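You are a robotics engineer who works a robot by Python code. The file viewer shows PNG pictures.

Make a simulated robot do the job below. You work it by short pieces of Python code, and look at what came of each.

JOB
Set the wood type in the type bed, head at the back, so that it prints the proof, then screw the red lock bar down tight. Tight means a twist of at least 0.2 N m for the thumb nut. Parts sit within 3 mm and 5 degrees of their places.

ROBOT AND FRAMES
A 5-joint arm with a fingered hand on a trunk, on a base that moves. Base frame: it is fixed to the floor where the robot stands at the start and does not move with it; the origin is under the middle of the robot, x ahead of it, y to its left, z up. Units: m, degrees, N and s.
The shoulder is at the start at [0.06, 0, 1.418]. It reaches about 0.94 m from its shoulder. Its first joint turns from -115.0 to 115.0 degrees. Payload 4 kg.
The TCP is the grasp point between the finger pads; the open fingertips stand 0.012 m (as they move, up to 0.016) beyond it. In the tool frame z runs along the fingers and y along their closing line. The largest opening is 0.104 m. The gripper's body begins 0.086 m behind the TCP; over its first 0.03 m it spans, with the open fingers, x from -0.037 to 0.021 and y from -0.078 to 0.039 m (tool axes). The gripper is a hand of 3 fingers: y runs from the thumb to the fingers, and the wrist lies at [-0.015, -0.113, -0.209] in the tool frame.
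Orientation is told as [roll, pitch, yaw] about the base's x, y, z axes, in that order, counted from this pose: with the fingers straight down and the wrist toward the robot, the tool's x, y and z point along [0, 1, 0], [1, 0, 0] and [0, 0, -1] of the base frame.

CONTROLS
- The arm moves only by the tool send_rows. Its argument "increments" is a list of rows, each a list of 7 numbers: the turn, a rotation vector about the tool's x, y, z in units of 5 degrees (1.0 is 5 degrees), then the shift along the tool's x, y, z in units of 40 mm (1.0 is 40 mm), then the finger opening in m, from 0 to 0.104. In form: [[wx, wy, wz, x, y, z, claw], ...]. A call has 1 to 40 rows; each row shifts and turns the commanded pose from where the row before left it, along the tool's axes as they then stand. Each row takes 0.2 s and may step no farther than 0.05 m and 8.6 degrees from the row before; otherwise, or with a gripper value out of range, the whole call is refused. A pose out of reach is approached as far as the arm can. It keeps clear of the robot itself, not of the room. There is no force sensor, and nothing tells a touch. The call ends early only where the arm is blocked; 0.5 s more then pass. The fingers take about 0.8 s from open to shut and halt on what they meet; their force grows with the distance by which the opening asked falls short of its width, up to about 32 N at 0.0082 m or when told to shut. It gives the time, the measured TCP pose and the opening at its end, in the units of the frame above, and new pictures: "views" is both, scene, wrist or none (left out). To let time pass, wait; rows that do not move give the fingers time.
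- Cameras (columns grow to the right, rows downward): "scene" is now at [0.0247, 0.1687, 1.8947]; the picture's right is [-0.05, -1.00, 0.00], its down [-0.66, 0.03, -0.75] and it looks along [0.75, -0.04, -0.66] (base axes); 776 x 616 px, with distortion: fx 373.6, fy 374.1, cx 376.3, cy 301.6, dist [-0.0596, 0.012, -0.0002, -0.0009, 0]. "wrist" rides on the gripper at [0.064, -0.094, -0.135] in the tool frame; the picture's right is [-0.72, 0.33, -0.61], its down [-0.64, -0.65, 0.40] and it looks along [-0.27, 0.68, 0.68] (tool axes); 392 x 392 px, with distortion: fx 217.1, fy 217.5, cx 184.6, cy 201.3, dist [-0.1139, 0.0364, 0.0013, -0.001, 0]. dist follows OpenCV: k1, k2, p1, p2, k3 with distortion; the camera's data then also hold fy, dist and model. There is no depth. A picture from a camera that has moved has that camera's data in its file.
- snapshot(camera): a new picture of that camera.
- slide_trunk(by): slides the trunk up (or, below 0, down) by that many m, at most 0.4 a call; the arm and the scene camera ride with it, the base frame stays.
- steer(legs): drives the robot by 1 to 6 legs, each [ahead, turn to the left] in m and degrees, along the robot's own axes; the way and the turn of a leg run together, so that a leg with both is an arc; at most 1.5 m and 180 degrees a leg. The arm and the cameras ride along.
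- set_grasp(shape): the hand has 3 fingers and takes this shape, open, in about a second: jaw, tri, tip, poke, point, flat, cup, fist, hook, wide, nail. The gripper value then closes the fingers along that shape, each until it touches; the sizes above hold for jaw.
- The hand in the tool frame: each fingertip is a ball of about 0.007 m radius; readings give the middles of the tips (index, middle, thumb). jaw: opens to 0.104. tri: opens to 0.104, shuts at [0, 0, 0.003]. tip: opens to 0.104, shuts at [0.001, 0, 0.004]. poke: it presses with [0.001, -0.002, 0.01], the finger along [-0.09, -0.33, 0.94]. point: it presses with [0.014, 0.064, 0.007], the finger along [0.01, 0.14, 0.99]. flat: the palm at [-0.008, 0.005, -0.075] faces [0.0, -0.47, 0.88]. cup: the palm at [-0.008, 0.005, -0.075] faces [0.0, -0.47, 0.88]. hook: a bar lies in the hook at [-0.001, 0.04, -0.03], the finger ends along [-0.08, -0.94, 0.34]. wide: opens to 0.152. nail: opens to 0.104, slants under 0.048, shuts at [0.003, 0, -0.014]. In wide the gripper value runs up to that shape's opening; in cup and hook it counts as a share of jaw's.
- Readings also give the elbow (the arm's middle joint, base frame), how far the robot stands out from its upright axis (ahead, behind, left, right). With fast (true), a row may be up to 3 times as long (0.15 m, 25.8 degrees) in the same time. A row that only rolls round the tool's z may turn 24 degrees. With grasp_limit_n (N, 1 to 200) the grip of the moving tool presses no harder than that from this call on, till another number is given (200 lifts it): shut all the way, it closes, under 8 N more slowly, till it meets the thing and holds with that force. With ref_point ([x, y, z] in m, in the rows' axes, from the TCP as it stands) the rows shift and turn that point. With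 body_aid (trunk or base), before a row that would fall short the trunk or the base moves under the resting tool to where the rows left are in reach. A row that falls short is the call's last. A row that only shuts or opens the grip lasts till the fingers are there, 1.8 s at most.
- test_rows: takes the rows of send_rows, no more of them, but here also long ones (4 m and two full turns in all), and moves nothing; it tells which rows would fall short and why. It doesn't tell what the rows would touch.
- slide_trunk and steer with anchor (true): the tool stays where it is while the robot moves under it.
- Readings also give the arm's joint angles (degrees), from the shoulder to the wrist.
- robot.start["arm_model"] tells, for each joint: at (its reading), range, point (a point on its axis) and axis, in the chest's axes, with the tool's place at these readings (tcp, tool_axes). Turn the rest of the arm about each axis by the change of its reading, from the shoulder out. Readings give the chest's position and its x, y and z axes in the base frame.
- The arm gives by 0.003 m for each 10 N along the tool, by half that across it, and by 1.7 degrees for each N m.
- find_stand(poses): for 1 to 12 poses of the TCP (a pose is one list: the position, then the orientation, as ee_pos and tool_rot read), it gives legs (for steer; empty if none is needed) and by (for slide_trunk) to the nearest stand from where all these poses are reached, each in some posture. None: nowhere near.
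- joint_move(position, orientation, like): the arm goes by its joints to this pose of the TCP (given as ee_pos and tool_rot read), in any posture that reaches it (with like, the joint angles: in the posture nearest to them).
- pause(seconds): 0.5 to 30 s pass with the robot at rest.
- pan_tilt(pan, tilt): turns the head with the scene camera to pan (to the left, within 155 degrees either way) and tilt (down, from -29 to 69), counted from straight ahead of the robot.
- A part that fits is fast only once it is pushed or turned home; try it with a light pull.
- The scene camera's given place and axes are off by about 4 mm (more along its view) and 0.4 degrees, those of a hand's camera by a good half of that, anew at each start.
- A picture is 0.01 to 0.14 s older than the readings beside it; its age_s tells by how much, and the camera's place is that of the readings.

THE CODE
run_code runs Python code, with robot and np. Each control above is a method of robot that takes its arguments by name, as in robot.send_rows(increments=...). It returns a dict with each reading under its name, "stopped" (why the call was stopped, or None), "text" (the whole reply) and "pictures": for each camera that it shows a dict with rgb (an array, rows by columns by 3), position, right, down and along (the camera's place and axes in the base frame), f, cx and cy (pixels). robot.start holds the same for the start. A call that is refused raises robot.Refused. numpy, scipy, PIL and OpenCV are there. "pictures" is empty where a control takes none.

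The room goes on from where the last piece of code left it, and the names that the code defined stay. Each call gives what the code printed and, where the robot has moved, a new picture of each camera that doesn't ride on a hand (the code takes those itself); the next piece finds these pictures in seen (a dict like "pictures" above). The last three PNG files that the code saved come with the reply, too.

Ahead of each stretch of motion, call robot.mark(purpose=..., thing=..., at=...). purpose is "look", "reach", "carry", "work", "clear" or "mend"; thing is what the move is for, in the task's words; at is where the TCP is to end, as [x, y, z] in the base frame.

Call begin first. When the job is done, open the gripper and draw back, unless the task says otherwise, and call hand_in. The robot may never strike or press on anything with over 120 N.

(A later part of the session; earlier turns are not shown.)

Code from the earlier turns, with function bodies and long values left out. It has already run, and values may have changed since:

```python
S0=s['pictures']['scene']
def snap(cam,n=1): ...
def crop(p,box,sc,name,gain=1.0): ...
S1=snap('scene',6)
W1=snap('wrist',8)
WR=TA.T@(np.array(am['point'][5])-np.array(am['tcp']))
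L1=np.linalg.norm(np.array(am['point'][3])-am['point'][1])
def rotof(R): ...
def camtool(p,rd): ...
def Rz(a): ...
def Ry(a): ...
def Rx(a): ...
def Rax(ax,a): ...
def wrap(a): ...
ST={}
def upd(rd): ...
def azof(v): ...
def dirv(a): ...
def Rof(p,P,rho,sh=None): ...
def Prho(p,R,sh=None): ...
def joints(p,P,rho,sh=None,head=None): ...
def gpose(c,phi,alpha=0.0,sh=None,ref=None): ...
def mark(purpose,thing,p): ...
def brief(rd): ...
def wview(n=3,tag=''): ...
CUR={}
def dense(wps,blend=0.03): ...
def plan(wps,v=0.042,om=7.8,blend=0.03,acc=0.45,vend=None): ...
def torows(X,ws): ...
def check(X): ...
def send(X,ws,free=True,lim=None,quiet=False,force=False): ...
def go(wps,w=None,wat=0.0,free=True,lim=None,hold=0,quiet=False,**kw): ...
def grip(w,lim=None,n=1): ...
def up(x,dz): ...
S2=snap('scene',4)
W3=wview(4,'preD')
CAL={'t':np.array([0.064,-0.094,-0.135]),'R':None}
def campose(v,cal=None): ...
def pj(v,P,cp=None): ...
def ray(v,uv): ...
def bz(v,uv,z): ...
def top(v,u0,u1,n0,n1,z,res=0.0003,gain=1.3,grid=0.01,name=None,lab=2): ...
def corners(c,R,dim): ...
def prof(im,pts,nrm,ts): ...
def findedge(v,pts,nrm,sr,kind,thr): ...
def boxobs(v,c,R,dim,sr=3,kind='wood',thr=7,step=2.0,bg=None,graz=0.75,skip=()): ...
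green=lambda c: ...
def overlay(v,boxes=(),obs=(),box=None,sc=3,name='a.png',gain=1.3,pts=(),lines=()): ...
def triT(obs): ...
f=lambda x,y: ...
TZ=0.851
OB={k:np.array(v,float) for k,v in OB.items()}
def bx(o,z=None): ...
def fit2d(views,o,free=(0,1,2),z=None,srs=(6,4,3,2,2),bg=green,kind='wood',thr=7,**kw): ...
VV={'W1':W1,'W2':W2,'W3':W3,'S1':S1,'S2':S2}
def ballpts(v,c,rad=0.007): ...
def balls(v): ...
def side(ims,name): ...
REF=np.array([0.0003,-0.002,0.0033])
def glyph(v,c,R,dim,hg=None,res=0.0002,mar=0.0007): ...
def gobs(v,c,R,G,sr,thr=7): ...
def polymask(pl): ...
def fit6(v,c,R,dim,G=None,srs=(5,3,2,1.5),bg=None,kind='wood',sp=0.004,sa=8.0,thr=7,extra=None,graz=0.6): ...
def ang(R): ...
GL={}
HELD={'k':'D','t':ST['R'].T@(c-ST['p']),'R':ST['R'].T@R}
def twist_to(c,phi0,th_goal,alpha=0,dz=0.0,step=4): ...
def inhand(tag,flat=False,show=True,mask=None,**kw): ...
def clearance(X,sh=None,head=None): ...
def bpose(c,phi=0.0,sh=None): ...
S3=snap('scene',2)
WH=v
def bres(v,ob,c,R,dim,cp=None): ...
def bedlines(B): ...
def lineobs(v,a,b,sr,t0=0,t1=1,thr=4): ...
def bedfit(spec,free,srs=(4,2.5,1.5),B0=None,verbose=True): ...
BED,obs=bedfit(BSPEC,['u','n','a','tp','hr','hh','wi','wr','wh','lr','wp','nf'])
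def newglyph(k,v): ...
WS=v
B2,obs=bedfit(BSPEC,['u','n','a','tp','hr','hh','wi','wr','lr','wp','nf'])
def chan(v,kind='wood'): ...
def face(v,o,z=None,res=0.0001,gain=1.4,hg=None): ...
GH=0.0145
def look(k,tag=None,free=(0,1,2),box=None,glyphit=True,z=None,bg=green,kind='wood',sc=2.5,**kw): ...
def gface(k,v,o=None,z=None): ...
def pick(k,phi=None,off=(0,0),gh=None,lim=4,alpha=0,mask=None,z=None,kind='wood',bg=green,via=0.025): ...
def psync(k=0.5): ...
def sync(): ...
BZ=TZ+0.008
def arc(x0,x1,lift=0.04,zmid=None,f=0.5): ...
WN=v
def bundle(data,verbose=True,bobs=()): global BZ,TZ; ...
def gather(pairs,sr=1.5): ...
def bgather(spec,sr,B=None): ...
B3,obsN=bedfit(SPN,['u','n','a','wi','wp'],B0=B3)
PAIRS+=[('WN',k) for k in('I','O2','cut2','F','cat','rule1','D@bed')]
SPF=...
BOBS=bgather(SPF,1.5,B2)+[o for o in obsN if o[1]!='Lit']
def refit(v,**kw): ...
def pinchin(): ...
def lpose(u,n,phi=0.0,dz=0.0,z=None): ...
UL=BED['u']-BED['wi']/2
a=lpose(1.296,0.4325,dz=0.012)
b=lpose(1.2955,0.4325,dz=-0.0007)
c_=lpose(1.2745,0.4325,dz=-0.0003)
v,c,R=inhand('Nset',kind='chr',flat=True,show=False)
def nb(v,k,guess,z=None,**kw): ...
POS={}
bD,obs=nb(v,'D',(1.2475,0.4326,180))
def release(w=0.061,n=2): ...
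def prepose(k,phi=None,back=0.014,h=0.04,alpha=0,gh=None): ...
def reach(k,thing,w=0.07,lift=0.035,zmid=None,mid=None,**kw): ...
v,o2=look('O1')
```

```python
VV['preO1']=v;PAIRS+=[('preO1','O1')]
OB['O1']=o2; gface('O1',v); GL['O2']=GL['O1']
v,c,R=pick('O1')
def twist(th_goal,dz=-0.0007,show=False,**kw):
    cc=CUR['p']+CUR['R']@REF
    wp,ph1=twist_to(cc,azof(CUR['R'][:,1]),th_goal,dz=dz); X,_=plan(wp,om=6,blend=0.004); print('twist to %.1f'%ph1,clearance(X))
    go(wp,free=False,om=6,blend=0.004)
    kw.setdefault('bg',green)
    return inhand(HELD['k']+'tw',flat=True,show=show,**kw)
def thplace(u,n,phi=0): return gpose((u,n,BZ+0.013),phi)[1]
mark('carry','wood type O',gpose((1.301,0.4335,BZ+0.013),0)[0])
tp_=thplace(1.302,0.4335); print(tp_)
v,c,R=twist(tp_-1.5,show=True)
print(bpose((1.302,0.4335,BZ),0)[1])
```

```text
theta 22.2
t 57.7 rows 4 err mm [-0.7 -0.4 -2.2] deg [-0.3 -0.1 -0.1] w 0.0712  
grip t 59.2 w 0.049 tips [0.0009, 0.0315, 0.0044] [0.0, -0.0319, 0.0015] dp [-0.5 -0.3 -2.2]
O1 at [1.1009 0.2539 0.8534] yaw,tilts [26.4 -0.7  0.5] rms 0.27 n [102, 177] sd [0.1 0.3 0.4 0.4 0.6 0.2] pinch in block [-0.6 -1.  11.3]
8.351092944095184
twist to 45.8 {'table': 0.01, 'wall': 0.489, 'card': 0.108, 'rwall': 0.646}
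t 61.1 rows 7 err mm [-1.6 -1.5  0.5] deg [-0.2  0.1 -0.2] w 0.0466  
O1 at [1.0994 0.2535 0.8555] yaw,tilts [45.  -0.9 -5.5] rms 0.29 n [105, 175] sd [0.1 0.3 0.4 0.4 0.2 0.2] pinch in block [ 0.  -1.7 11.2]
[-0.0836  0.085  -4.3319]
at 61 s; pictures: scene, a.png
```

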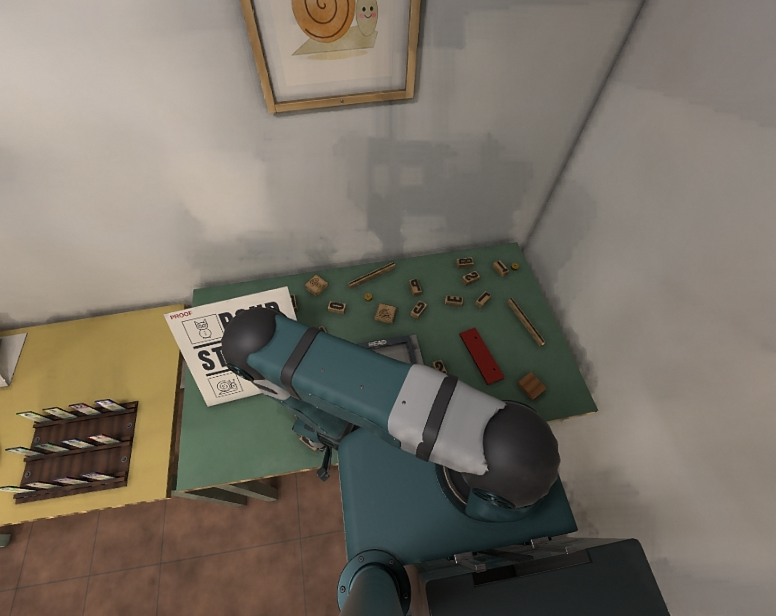

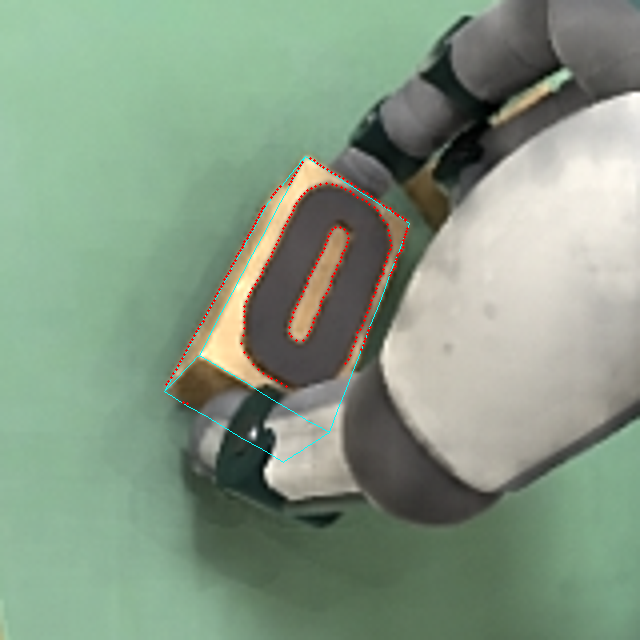

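```python
def carry(u,n,phi=0,h=0.028,lift=0.05,zmid=None,mid=None,show=False,mask=None,f=0.5):
    hov=lpose(u,n,phi,dz=h); wps=arc(CUR['X'],hov,lift,zmid,f)
    if mid is not None: wps[1][:3]=mid
    X,_=plan(wps,blend=[0.025,0.1]); cl=clearance(X[1:]); print(cl); assert cl['card']>0.005 and cl['wall']>0
    go(wps,blend=[0.025,0.1])
    return inhand(HELD['k']+'hover',kind='chr',show=show,mask=mask)
v,c,R=carry(1.308,0.4335)
bD,o1=nb(v,'D',POS['D']); bN,o2_=nb(v,'N',(1.2762,0.434,0))
overlay(v,[(c,R,OB['O1'][3:6]),bD,bN],o1+o2_,lines=[bedlines(BED)[k] for k in('Lit','Lot','Hib')],box=(20,150,260,350),sc=4,gain=1.4)
```

```text
{'table': 0.047, 'wall': 0.32, 'card': 0.09, 'rwall': 0.528}
t 63.5 rows 10 err mm [-0.7  0.3 -0.7] deg [-0.2 -0.1  0.3] w 0.0468  
O1 at [1.3088 0.4343 0.8884] yaw,tilts [ 1.   0.4 -7. ] rms 0.24 n [129, 174] sd [0.1 0.3 0.3 0.3 0.2 0.2] pinch in block [-0.1 -2.2 11.2]
  D [1.2474 0.4332 0.8612] [-178.6   -1.     0.2] rms 0.30 [131, 185]
  N [1.2748 0.432  0.8622] [ 1.4  0.5 -0.5] rms 0.31 [126, 177]
at 64 s; pictures: scene, a.png
```

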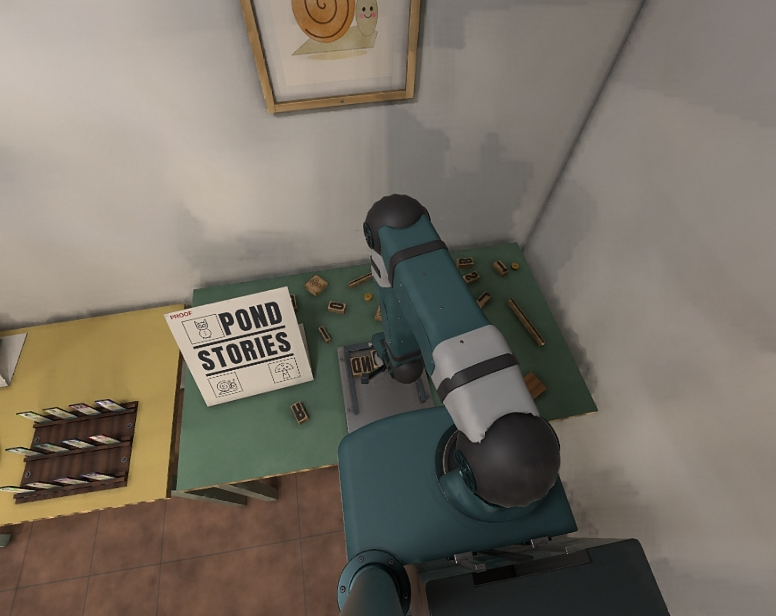

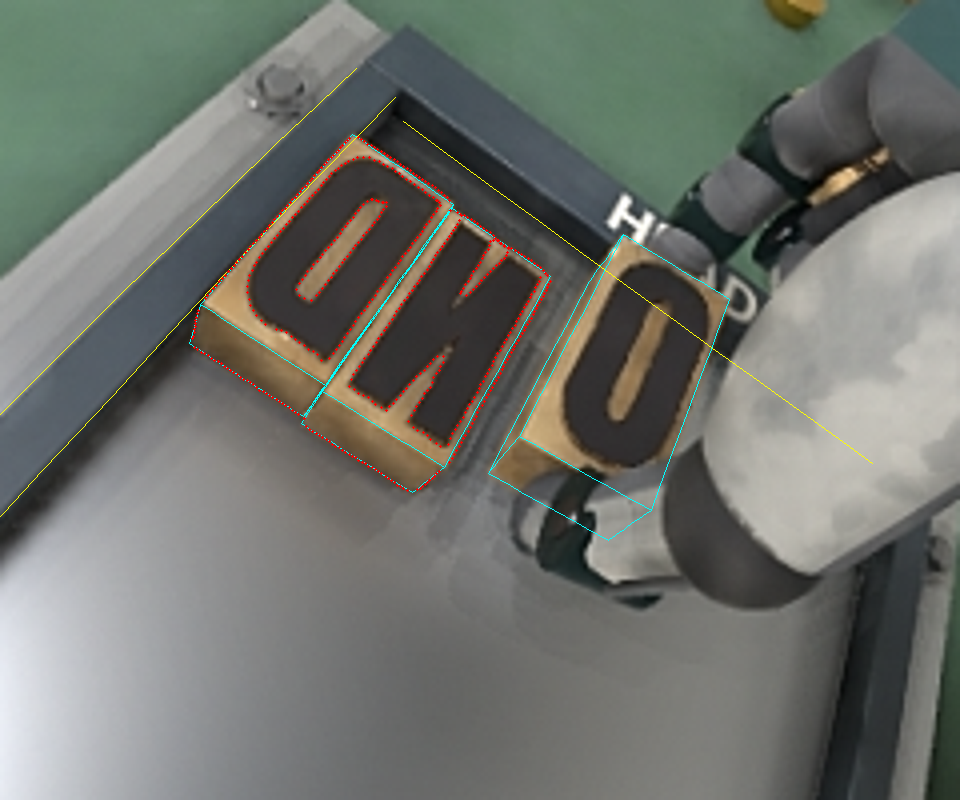

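```python
def setdown(u0,u1,n,phi=0,press=0.002,mask=None,n1=None):
    n1=n if n1 is None else n1
    a=lpose(u0,n,phi,dz=0.010);b=lpose(u0,n,phi,dz=-press);c_=lpose(u1,n1,phi,dz=-0.0007)
    go([a,b,c_] if abs(u0-u1)+abs(n-n1)>1e-4 else [a,b],v=[0.015,0.007,0.005],blend=[0.003,0.0005],free=False)
    return inhand(HELD['k']+'set',kind='chr',flat=True,show=False,mask=mask)
def row(v,c,R,ks,box=(20,150,260,350),sc=4):
    bs=[];os_=[]
    for k in ks: b,o=nb(v,k,POS[k]); bs.append(b);os_+=o
    overlay(v,([(c,R,OB[HELD['k']][3:6])] if c is not None else [])+bs,os_,lines=[bedlines(BED)[k] for k in('Lit','Lot','Hib','Rib','Rit')],box=box,sc=sc,gain=1.4)
v,c,R=setdown(1.307,1.3005,0.4325)
row(v,c,R,['D','N'])
```

```text
t 65.3 rows 7 err mm [ 0.3  0.1 -0.5] deg [ 0.1 -0.1  0.1] w 0.0465  
O1 at [1.3031 0.4343 0.859 ] yaw,tilts [ 0.2  0.1 -5. ] rms 0.30 n [102, 172] sd [0.1 0.3 0.4 0.4 0.2 0.2] pinch in block [-1.3 -3.8 12.3]
  D [1.2465 0.4339 0.8602] [179.7  -1.    0.4] rms 0.34 [136, 183]
  N [1.2732 0.4328 0.8609] [-0.3  0.4 -0. ] rms 0.25 [68, 175]
at 65 s; pictures: scene, a.png
```

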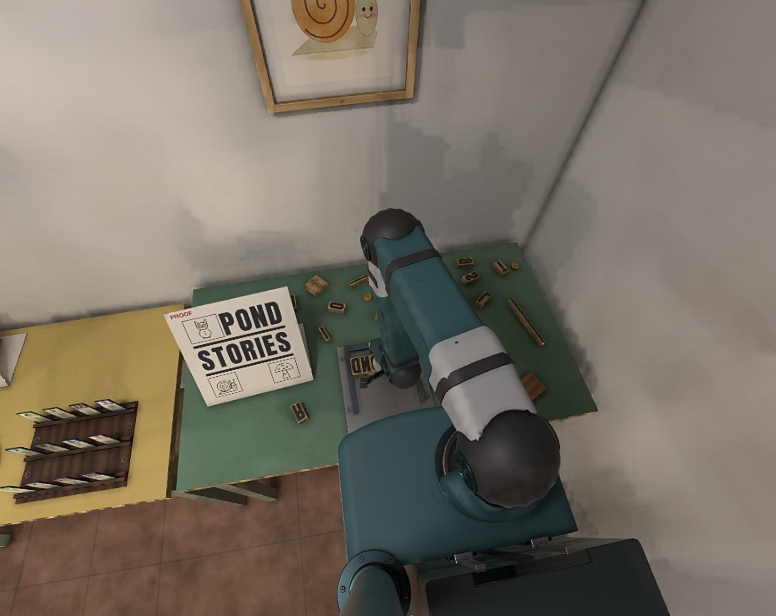

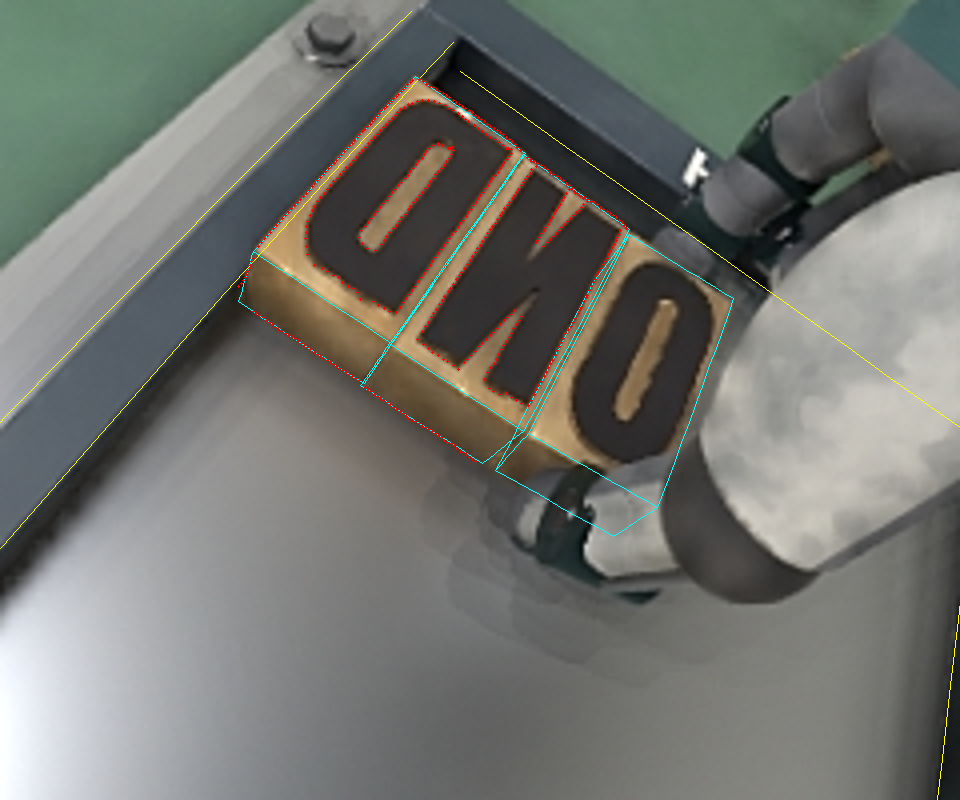

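```python
POS['O1']=np.array([1.3005,0.4335,0])
mark('clear','wood type O',up(CUR['X'],0.035)); release()
reach('P','wood type P')
v,o2=look('P')
```

```text
released 0.0641
theta -9.2 {'table': 0.052, 'wall': 0.089, 'card': 0.193, 'rwall': 0.414} {'table': 0.012, 'wall': 0.075, 'card': 0.265, 'rwall': 0.414}
t 68.8 rows 10 err mm [0. 1. 0.] deg [-0.1  0.1 -0.1] w 0.0731  
P was [1.4768 0.6766 3.9094] now [1.476  0.6762 3.7539 0.0268 0.0513 0.0202] n 69 rms 0.20
at 69 s; pictures: scene, a.png
```

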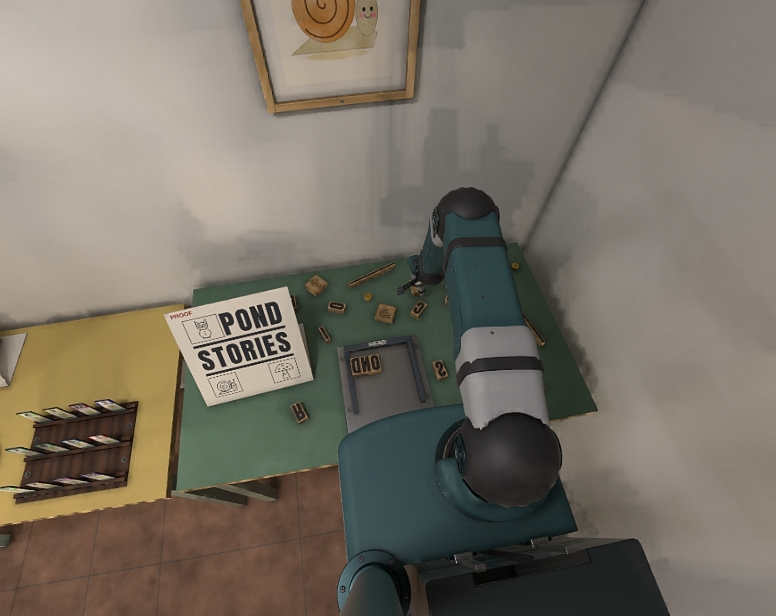

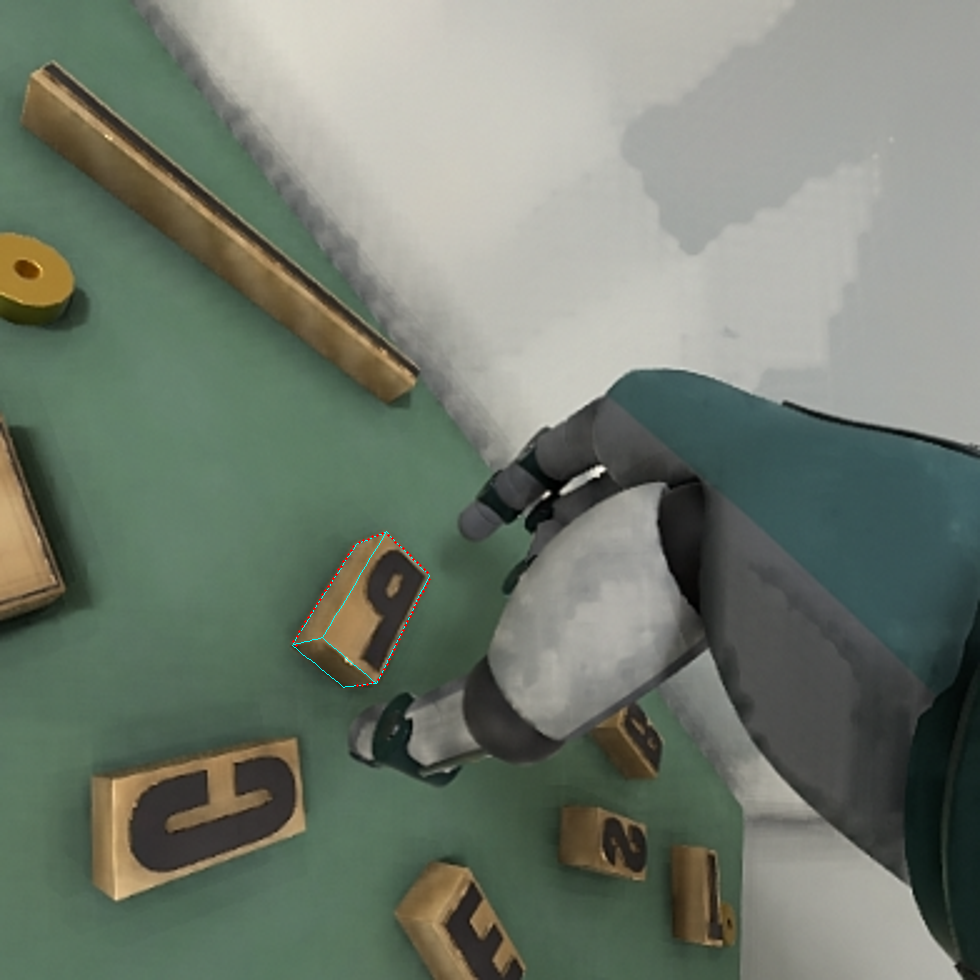

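```python
VV['preP']=v;PAIRS+=[('preP',k) for k in('P','C','rule1','E','S2','T')]
OB['P']=o2; gface('P',v); OB['rule1'][4]=OB['rule2'][4]=0.009
go([CUR['X']+[0,0.003,-0.003,0,0]],w=0.062,free=False,quiet=True) if False else None
CUR['w']=0.062
v,c,R=pick('P')
mark('carry','wood type P',gpose((1.327,0.4335,BZ+0.013),0)[0])
tp_=thplace(1.329,0.4335); print(tp_)
v,c,R=twist(tp_+2,dz=-0.0012)
print(bpose((1.329,0.4335,BZ),0)[1])
v,c,R=carry(1.334,0.4335)
row(v,c,R,['D','N','O1'],box=(0,130,260,350))
```

```text
theta -9.0
t 70.2 rows 5 err mm [-1.4 -1.2 -0.2] deg [ 0.4  0.1 -0. ] w 0.0636  
grip t 71.5 w 0.0477 tips [0.0005, 0.0285, 0.004] [0.0002, -0.0347, 0.0026] dp [-1.6 -1.3 -0.3]
P at [1.4751 0.674  0.8537] yaw,tilts [ 3.7 -0.1  0.9] rms 0.25 n [78, 94] sd [0.4 0.6 0.7 0.5 0.4 0.3] pinch in block [-0.8  0.9 12.9]
5.494077799464211
twist to -19.6 {'table': 0.011, 'wall': 0.075, 'card': 0.265, 'rwall': 0.401}
t 73.3 rows 7 err mm [-1.  -1.6  0.7] deg [ 0.1 -0.   0.1] w 0.047  
P at [1.4755 0.6734 0.8538] yaw,tilts [-19.   -0.3   2.9] rms 0.25 n [83, 97] sd [0.1 0.4 0.5 0.5 0.3 0.2] pinch in block [-1.5  0.9 12.5]
[ 0.0256 -0.0201  1.3456]
{'table': 0.048, 'wall': 0.081, 'card': 0.204, 'rwall': 0.402}
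t 75.9 rows 10 err mm [-1.8 -1.2 -2. ] deg [-0.1  0.2 -0. ] w 0.047  
P at [1.3298 0.4317 0.8876] yaw,tilts [-0.1 -0.   7.8] rms 0.26 n [110, 95] sd [0.1 0.3 0.5 0.5 0.3 0.2] pinch in block [-0.8  1.4 11.9]
  D [1.2458 0.4337 0.8615] [179.6  -1.    0.1] rms 0.36 [192, 185]
  N [1.2727 0.4329 0.8618] [-0.2  0.5 -0. ] rms 0.23 [65, 176]
  O1 [1.3    0.4328 0.8617] [-0.1 -0.4  0.5] rms 0.26 [160, 186]
at 76 s; pictures: scene, a.png
```

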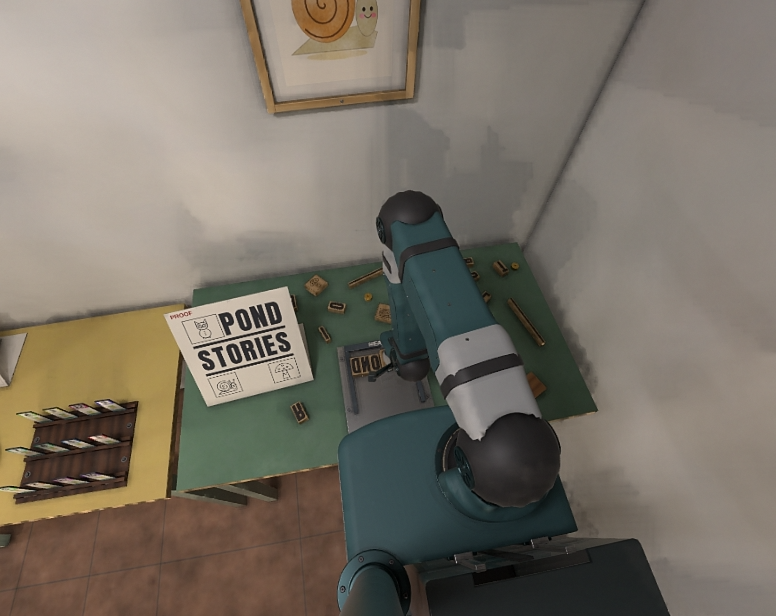

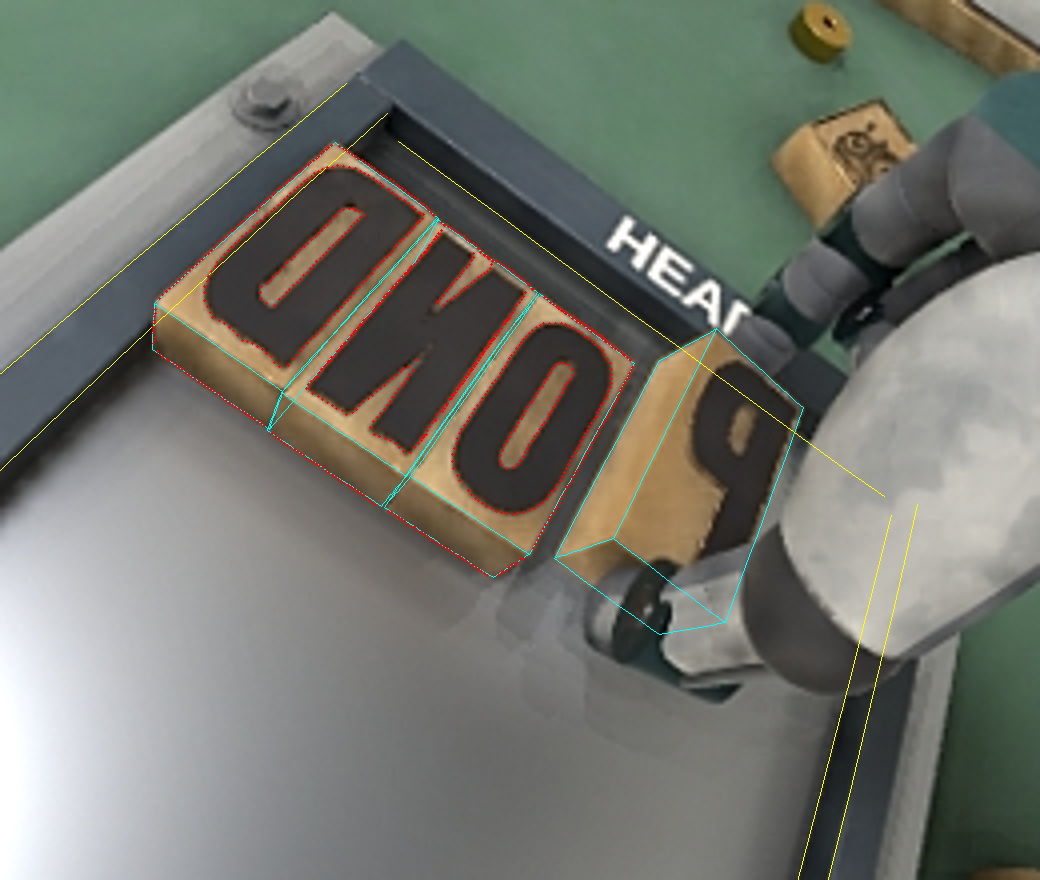

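```python
v,c,R=setdown(1.334,1.3272,0.433)
row(v,c,R,['D','N','O1'],box=(0,130,260,350))
```

```text
t 77.6 rows 7 err mm [ 1.6 -0.5  0.8] deg [ 0.2 -0.  -0.1] w 0.0459  
P at [1.3317 0.4337 0.8611] yaw,tilts [ 0.8  0.3 -4.4] rms 0.40 n [78, 97] sd [0.2 0.6 0.7 0.6 0.3 0.4] pinch in block [-2.7  0.3 12.3]
  D [1.247  0.4339 0.8612] [179.7  -0.8  -0. ] rms 0.33 [202, 175]
  N [1.2739 0.433  0.8615] [-0.2  0.3 -0.1] rms 0.24 [73, 176]
  O1 [1.3005 0.4329 0.8614] [ 0.3 -0.1  1.7] rms 0.41 [140, 186]
at 78 s; pictures: scene, a.png
```

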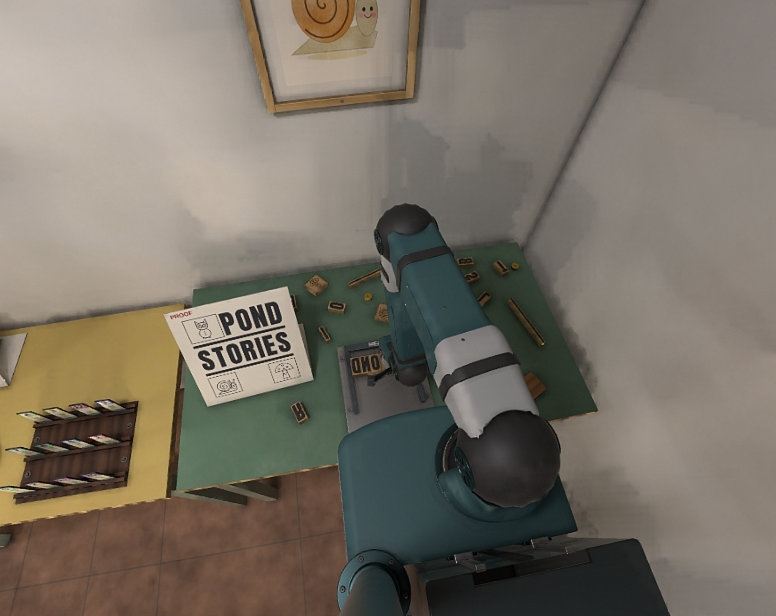

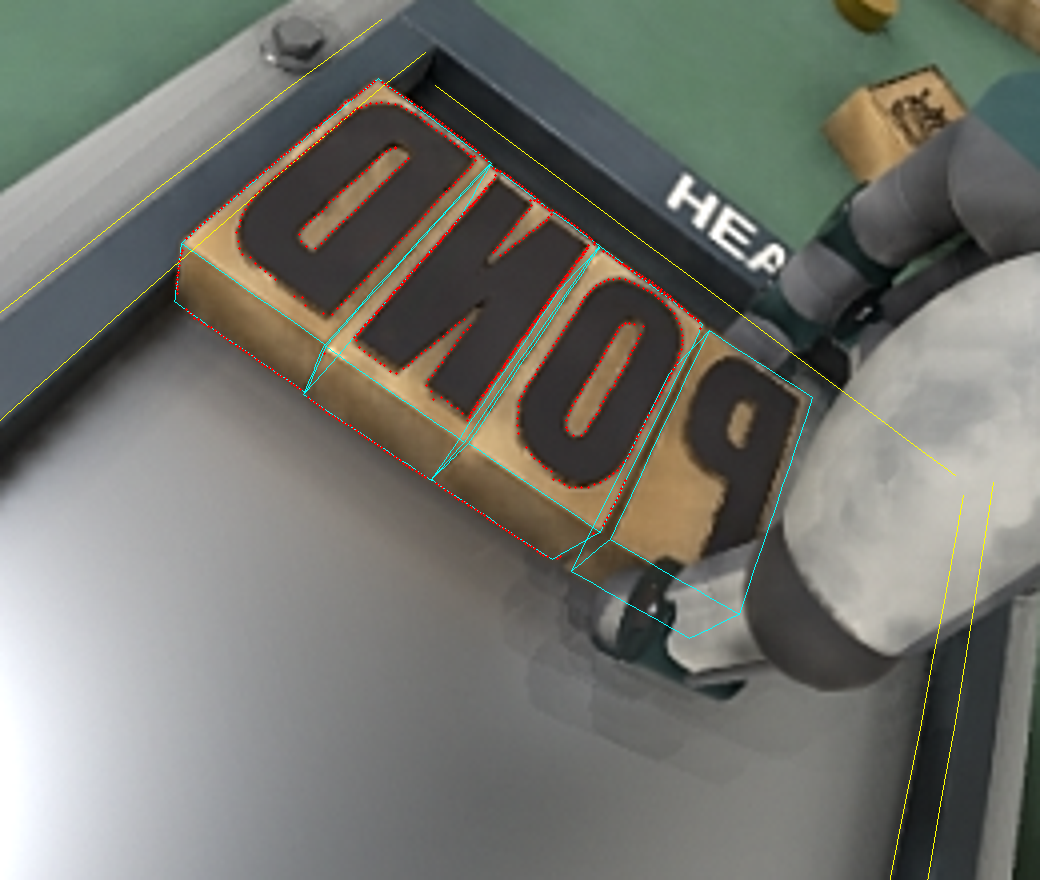

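```python
go([CUR['X']+[-0.003,0,0.0008,0,0]],v=0.004,free=False)
v,c,R=inhand('Pset2',kind='chr',flat=True,show=False)
row(v,c,R,['D','N','O1'],box=(0,130,260,350))
```

```text
t 78.4 rows 3 err mm [ 1.3 -0.5  2.2] deg [ 0.2  0.  -0. ] w 0.0472  
P at [1.3307 0.4335 0.8633] yaw,tilts [-0.5  0.9 -7. ] rms 0.39 n [70, 97] sd [0.5 1.1 1.4 0.8 0.4 0.5] pinch in block [-4.4  0.5 12.6]
  D [1.2461 0.4338 0.862 ] [179.9  -1.1   0.5] rms 0.32 [201, 182]
  N [1.2728 0.4331 0.8624] [ 0.2  0.3 -0.1] rms 0.24 [70, 174]
  O1 [1.2997 0.433  0.8627] [1.  0.1 1.3] rms 0.41 [122, 187]
at 78 s; pictures: scene, a.png
```

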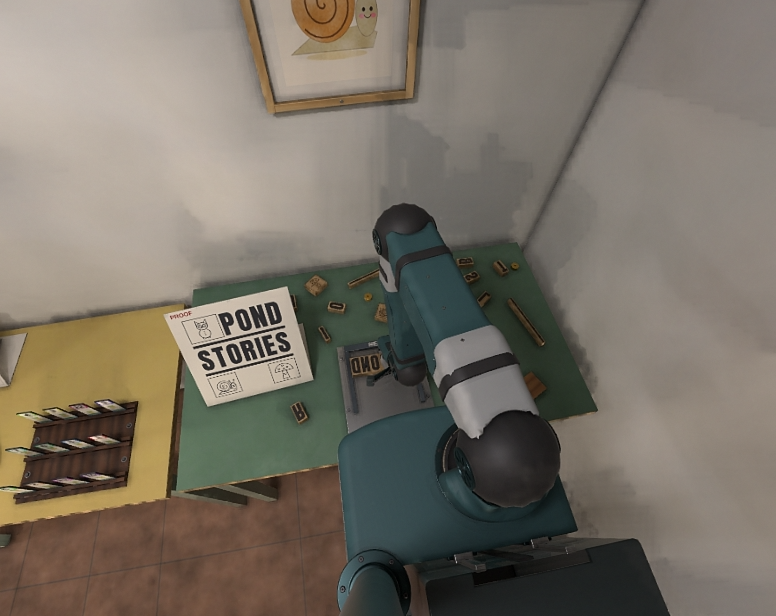

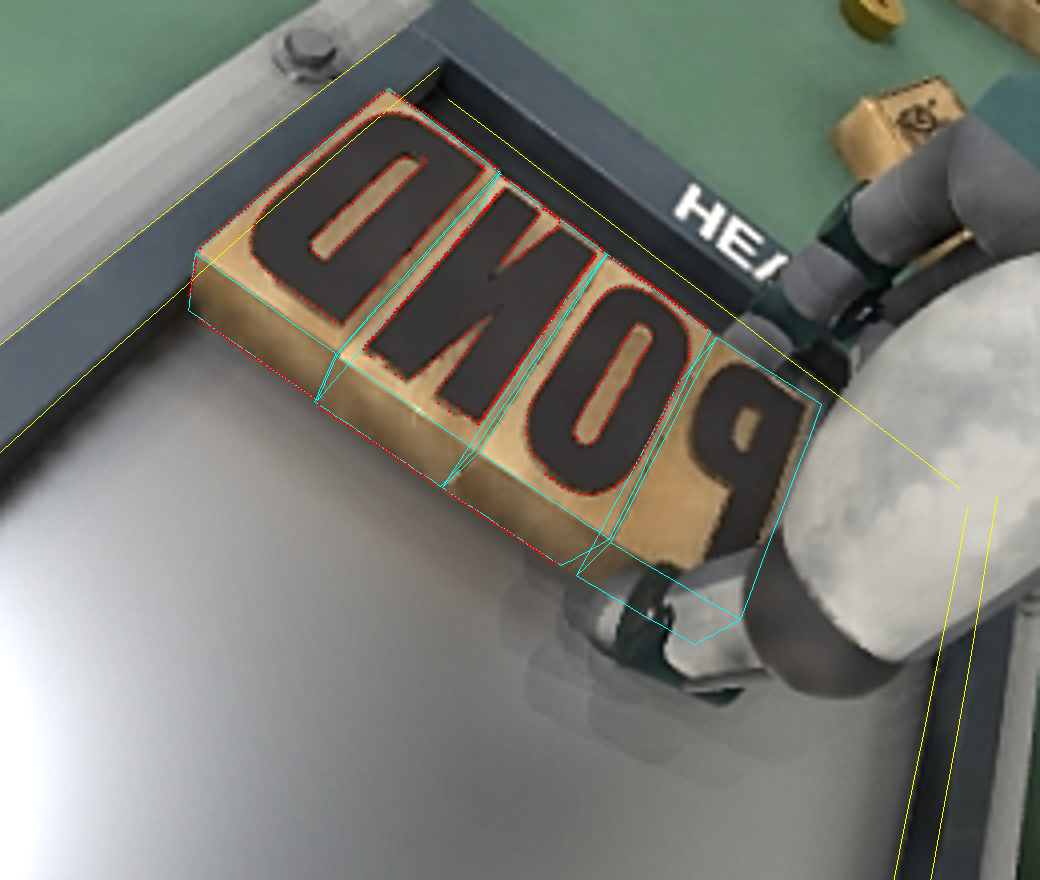

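```python
POS['P']=np.array([1.327,0.4335,0])
mark('clear','wood type P',up(CUR['X'],0.06)); release()
go([up(CUR['X'],0.06)],v=0.03)
v=wview(3,'row1'); WR1=v; row(v,None,None,['D','N','O1','P'],box=(0,0,392,392),sc=2.7)
S4=snap('scene',3); S4['d']=S2['d']
Rr=ST['R'];camp=ST['p']+Rr@CAL['t']
overlay(S4,pts=[camp,ST['p'],ST['p']+Rr@WR],box=(335,300,445,400),sc=9,name='b.png',gain=1.6)
crop(S0,(385,225,500,365),7,'c.png',1.3)
```

```text
released 0.062
t 81.2 rows 5 err mm [ 1.  -0.7 -0.2] deg [0.2 0.  0.1] w 0.062  
  D [1.2471 0.4332 0.8617] [179.7  -1.    1.2] rms 0.38 [169, 186]
  N [1.2734 0.4328 0.8614] [ 0.   0.3 -0. ] rms 0.19 [56, 176]
  O1 [1.3003 0.4328 0.8613] [ 0.8 -0.4  1.2] rms 0.36 [103, 187]
  P [1.3286 0.433  0.8613] [-0.2  0.  -0.6] rms 0.29 [123, 106]
at 81 s; pictures: scene, a.png, b.png, c.png
```

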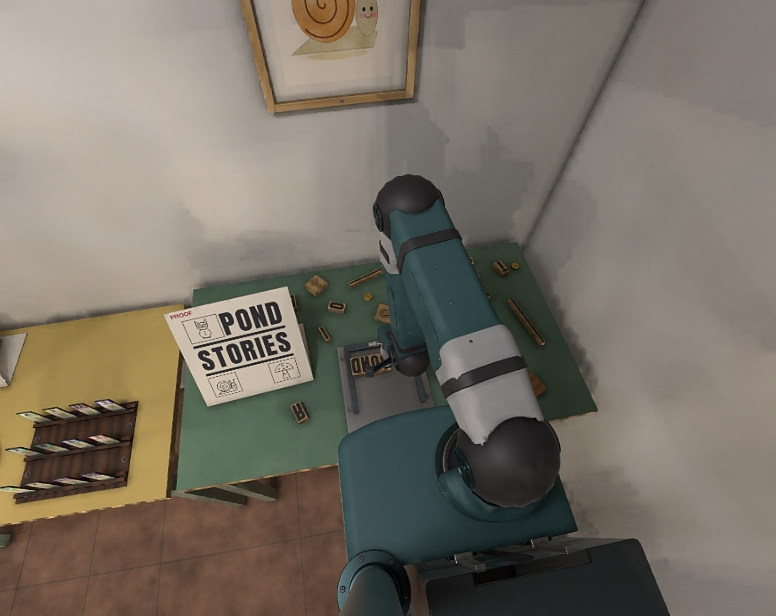

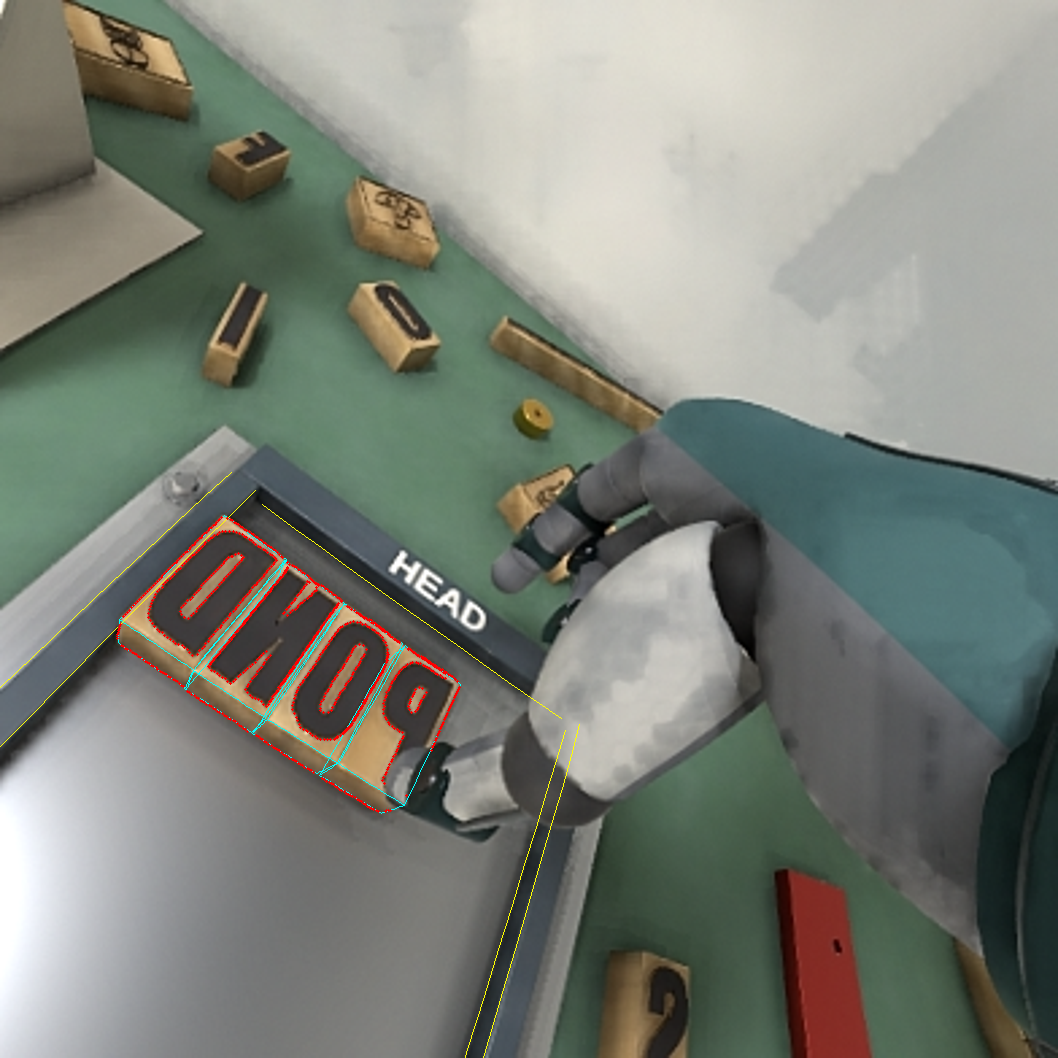

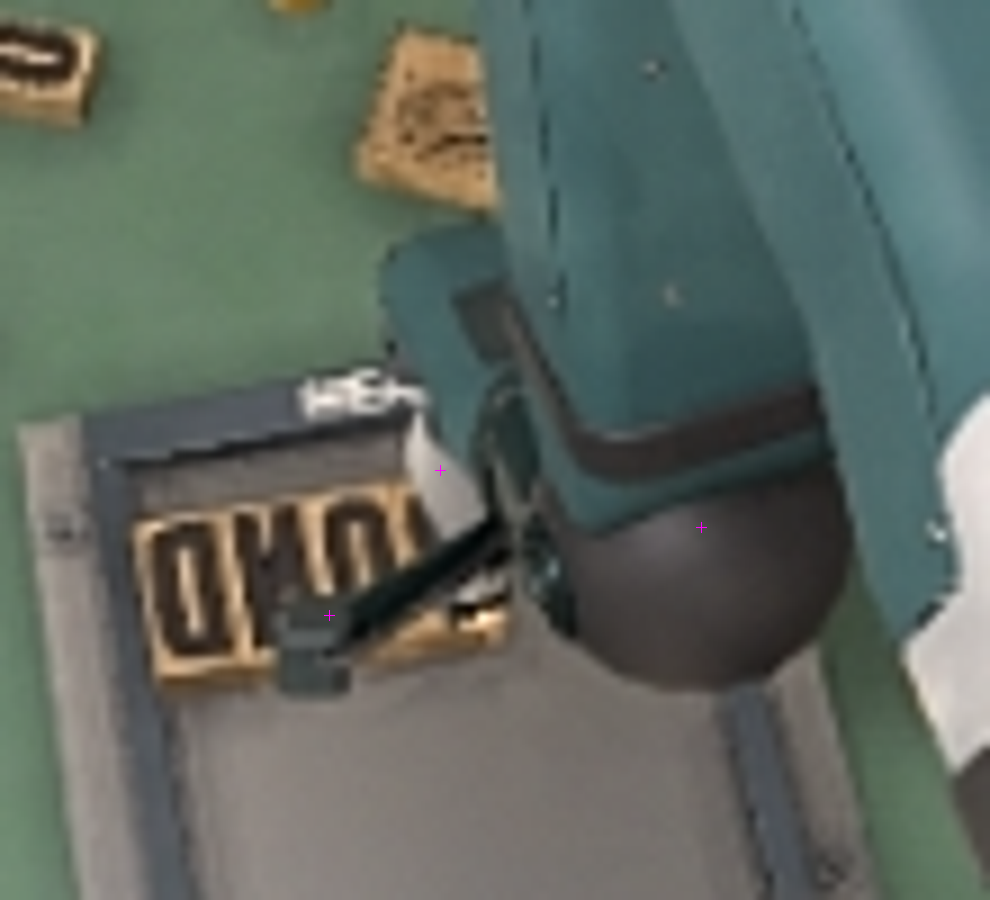

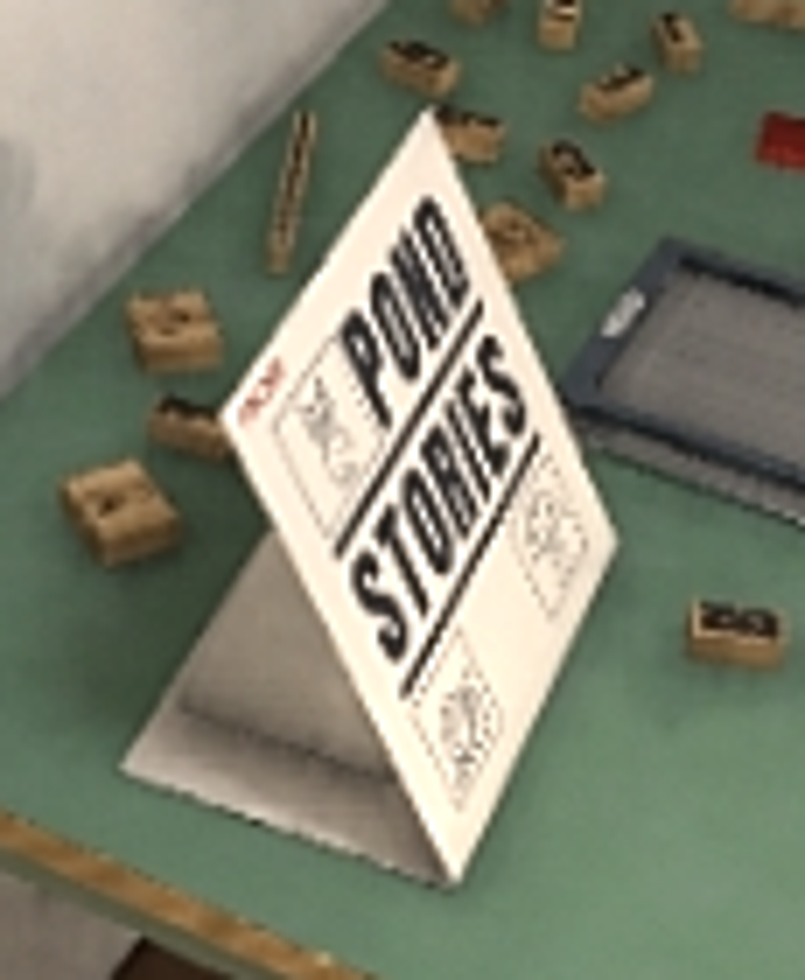

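```python
f27=lambda x,y:(x/2.7-0.5,y/2.7-0.5)
print('gusset foot',bz(WR1,[f27(95,172),f27(95,157),f27(0,208),f27(203,232)],TZ+0.002),bz(WN,[f27(146,175),f27(146,161),f27(20,222),f27(255,232)],TZ+0.002))
def onplane(v,uv,p0,nrm):
    c,d=ray(v,uv); t=((p0-c)@nrm)/(d@nrm); return c+d*t[:,None]
gp0=bz(WR1,[f27(95,172)],TZ+0.002)[0]; gn=np.array([np.cos(np.radians(4.8)),np.sin(np.radians(4.8)),0])
print('back edge',onplane(WR1,[f27(95,172),f27(80,85),f27(62,0)],gp0,gn),onplane(WN,[f27(146,175),f27(120,10)],gp0,gn))
# wall: picture frame corners and the room corner
S0['d']=None
print('frame',triT([(S1,(269,86)),(S2,(270.5,113)),(S0,(399,147))]),triT([(S1,(404,72)),(S2,(414.5,99)),(S0,(436,122))]))
c,d=ray(S0,[(487,0),(462,195)]); n1=np.cross(d[0],d[1]); c2,d2=ray(S2,[(645,0),(526,247)]); n2=np.cross(d2[0],d2[1])
print('room corner',np.linalg.solve([n1[:2],n2[:2]],[n1@(c-[0,0,1.0]),n2@(c2-[0,0,1.0])]))
# column: collar corners in the two reversed views
for a,b in [((386,128),(392,36)),((659,255),(686,170)),((675,232),(697,147)),((470,178),(481,91)),((597,240),(617,157))]:
    print('collar',triT([(WH,f27(*a)),(WS,f27(*b))]))
print(ST['base'],ST['head'])
```

```text
gusset foot [[1.0483 0.5964 0.8544]
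 [1.039  0.6061 0.8544]
 [1.0549 0.536  0.8544]
 [1.1048 0.6122 0.8544]] [[1.0486 0.5972 0.8544]
 [1.04   0.6069 0.8544]
 [1.053  0.5202 0.8544]
 [1.1053 0.6123 0.8544]]
back edge [[1.0483 0.5964 0.8544]
 [1.0493 0.5842 0.9008]
 [1.0501 0.5751 0.934 ]] [[1.0482 0.5977 0.854 ]
 [1.05   0.5758 0.9296]]
frame (array([1.1436, 0.8185, 1.4162]), [[0.7, -0.8], [-0.9, -0.8], [0.3, 0.9]]) (array([1.4639, 0.8168, 1.4206]), [[0.1, -2.0], [-0.1, -3.9], [0.9, 2.9]])
room corner [1.9526 0.8246]
collar (array([ 1.5326, -0.0474,  0.9083]), [[0.0, 0.0], [-0.0, -0.0]])
collar (array([ 1.2618, -0.0357,  0.9114]), [[0.5, 0.2], [-0.6, -0.2]])
collar (array([ 1.2586, -0.0842,  0.922 ]), [[-0.3, -0.1], [0.3, 0.1]])
collar (array([ 1.4484, -0.0562,  0.8956]), [[-0.1, -0.0], [0.1, 0.0]])
collar (array([ 1.3187, -0.0605,  0.8922]), [[0.1, 0.0], [-0.1, -0.0]])
[1.3933 0.0131] -1.9663579900410184
at 81 s; pictures: none, as the robot has not moved
```

```python
def armpts(p,R,sh):
    P,rho=Prho(p,R,sh); j,L=joints(p,P,rho,sh,0); az=-j[0]; A1=np.radians(j[1]+6.3); wv=p+R@WR
    el=sh+L1*(np.sin(A1)*dirv(az)+np.array([0,0,np.cos(A1)])); return el,wv,dirv(az+90)
def fbox(el,wv,m,a,b,ts=(0.15,0.5,0.85)):
    f_=(el-wv)/np.linalg.norm(el-wv); k=np.cross(m,f_); L=[]
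    for t in ts:
        c=wv+(el-wv)*t; Q=[c+a*m*s1+b*k*s2 for s1,s2 in((1,1),(1,-1),(-1,-1),(-1,1))]; L+=list(zip(Q,Q[1:]+Q[:1]))
    return L+[(wv,el)]
S3['d']=S2['d']
ims=[]
for S_,v_,box in[(S3,WH,(285,215,405,385)),(S4,WR1,(340,165,460,385))]:
    el,wv,m=armpts(v_['tp'],v_['tR'],ST['sh'])
    L=fbox(el,wv,m,0.04,0.04)
    for c_,r_ in((wv,0.0375),(el,0.05)):
        P=ballpts(S_,c_,r_); L+=list(zip(P[:-1],P[1:]))
    ims.append(overlay(S_,lines=L,box=box,sc=5,name=None,gain=1.5))
side(ims,'a.png')
```

```text
at 81 s; pictures: a.png
```

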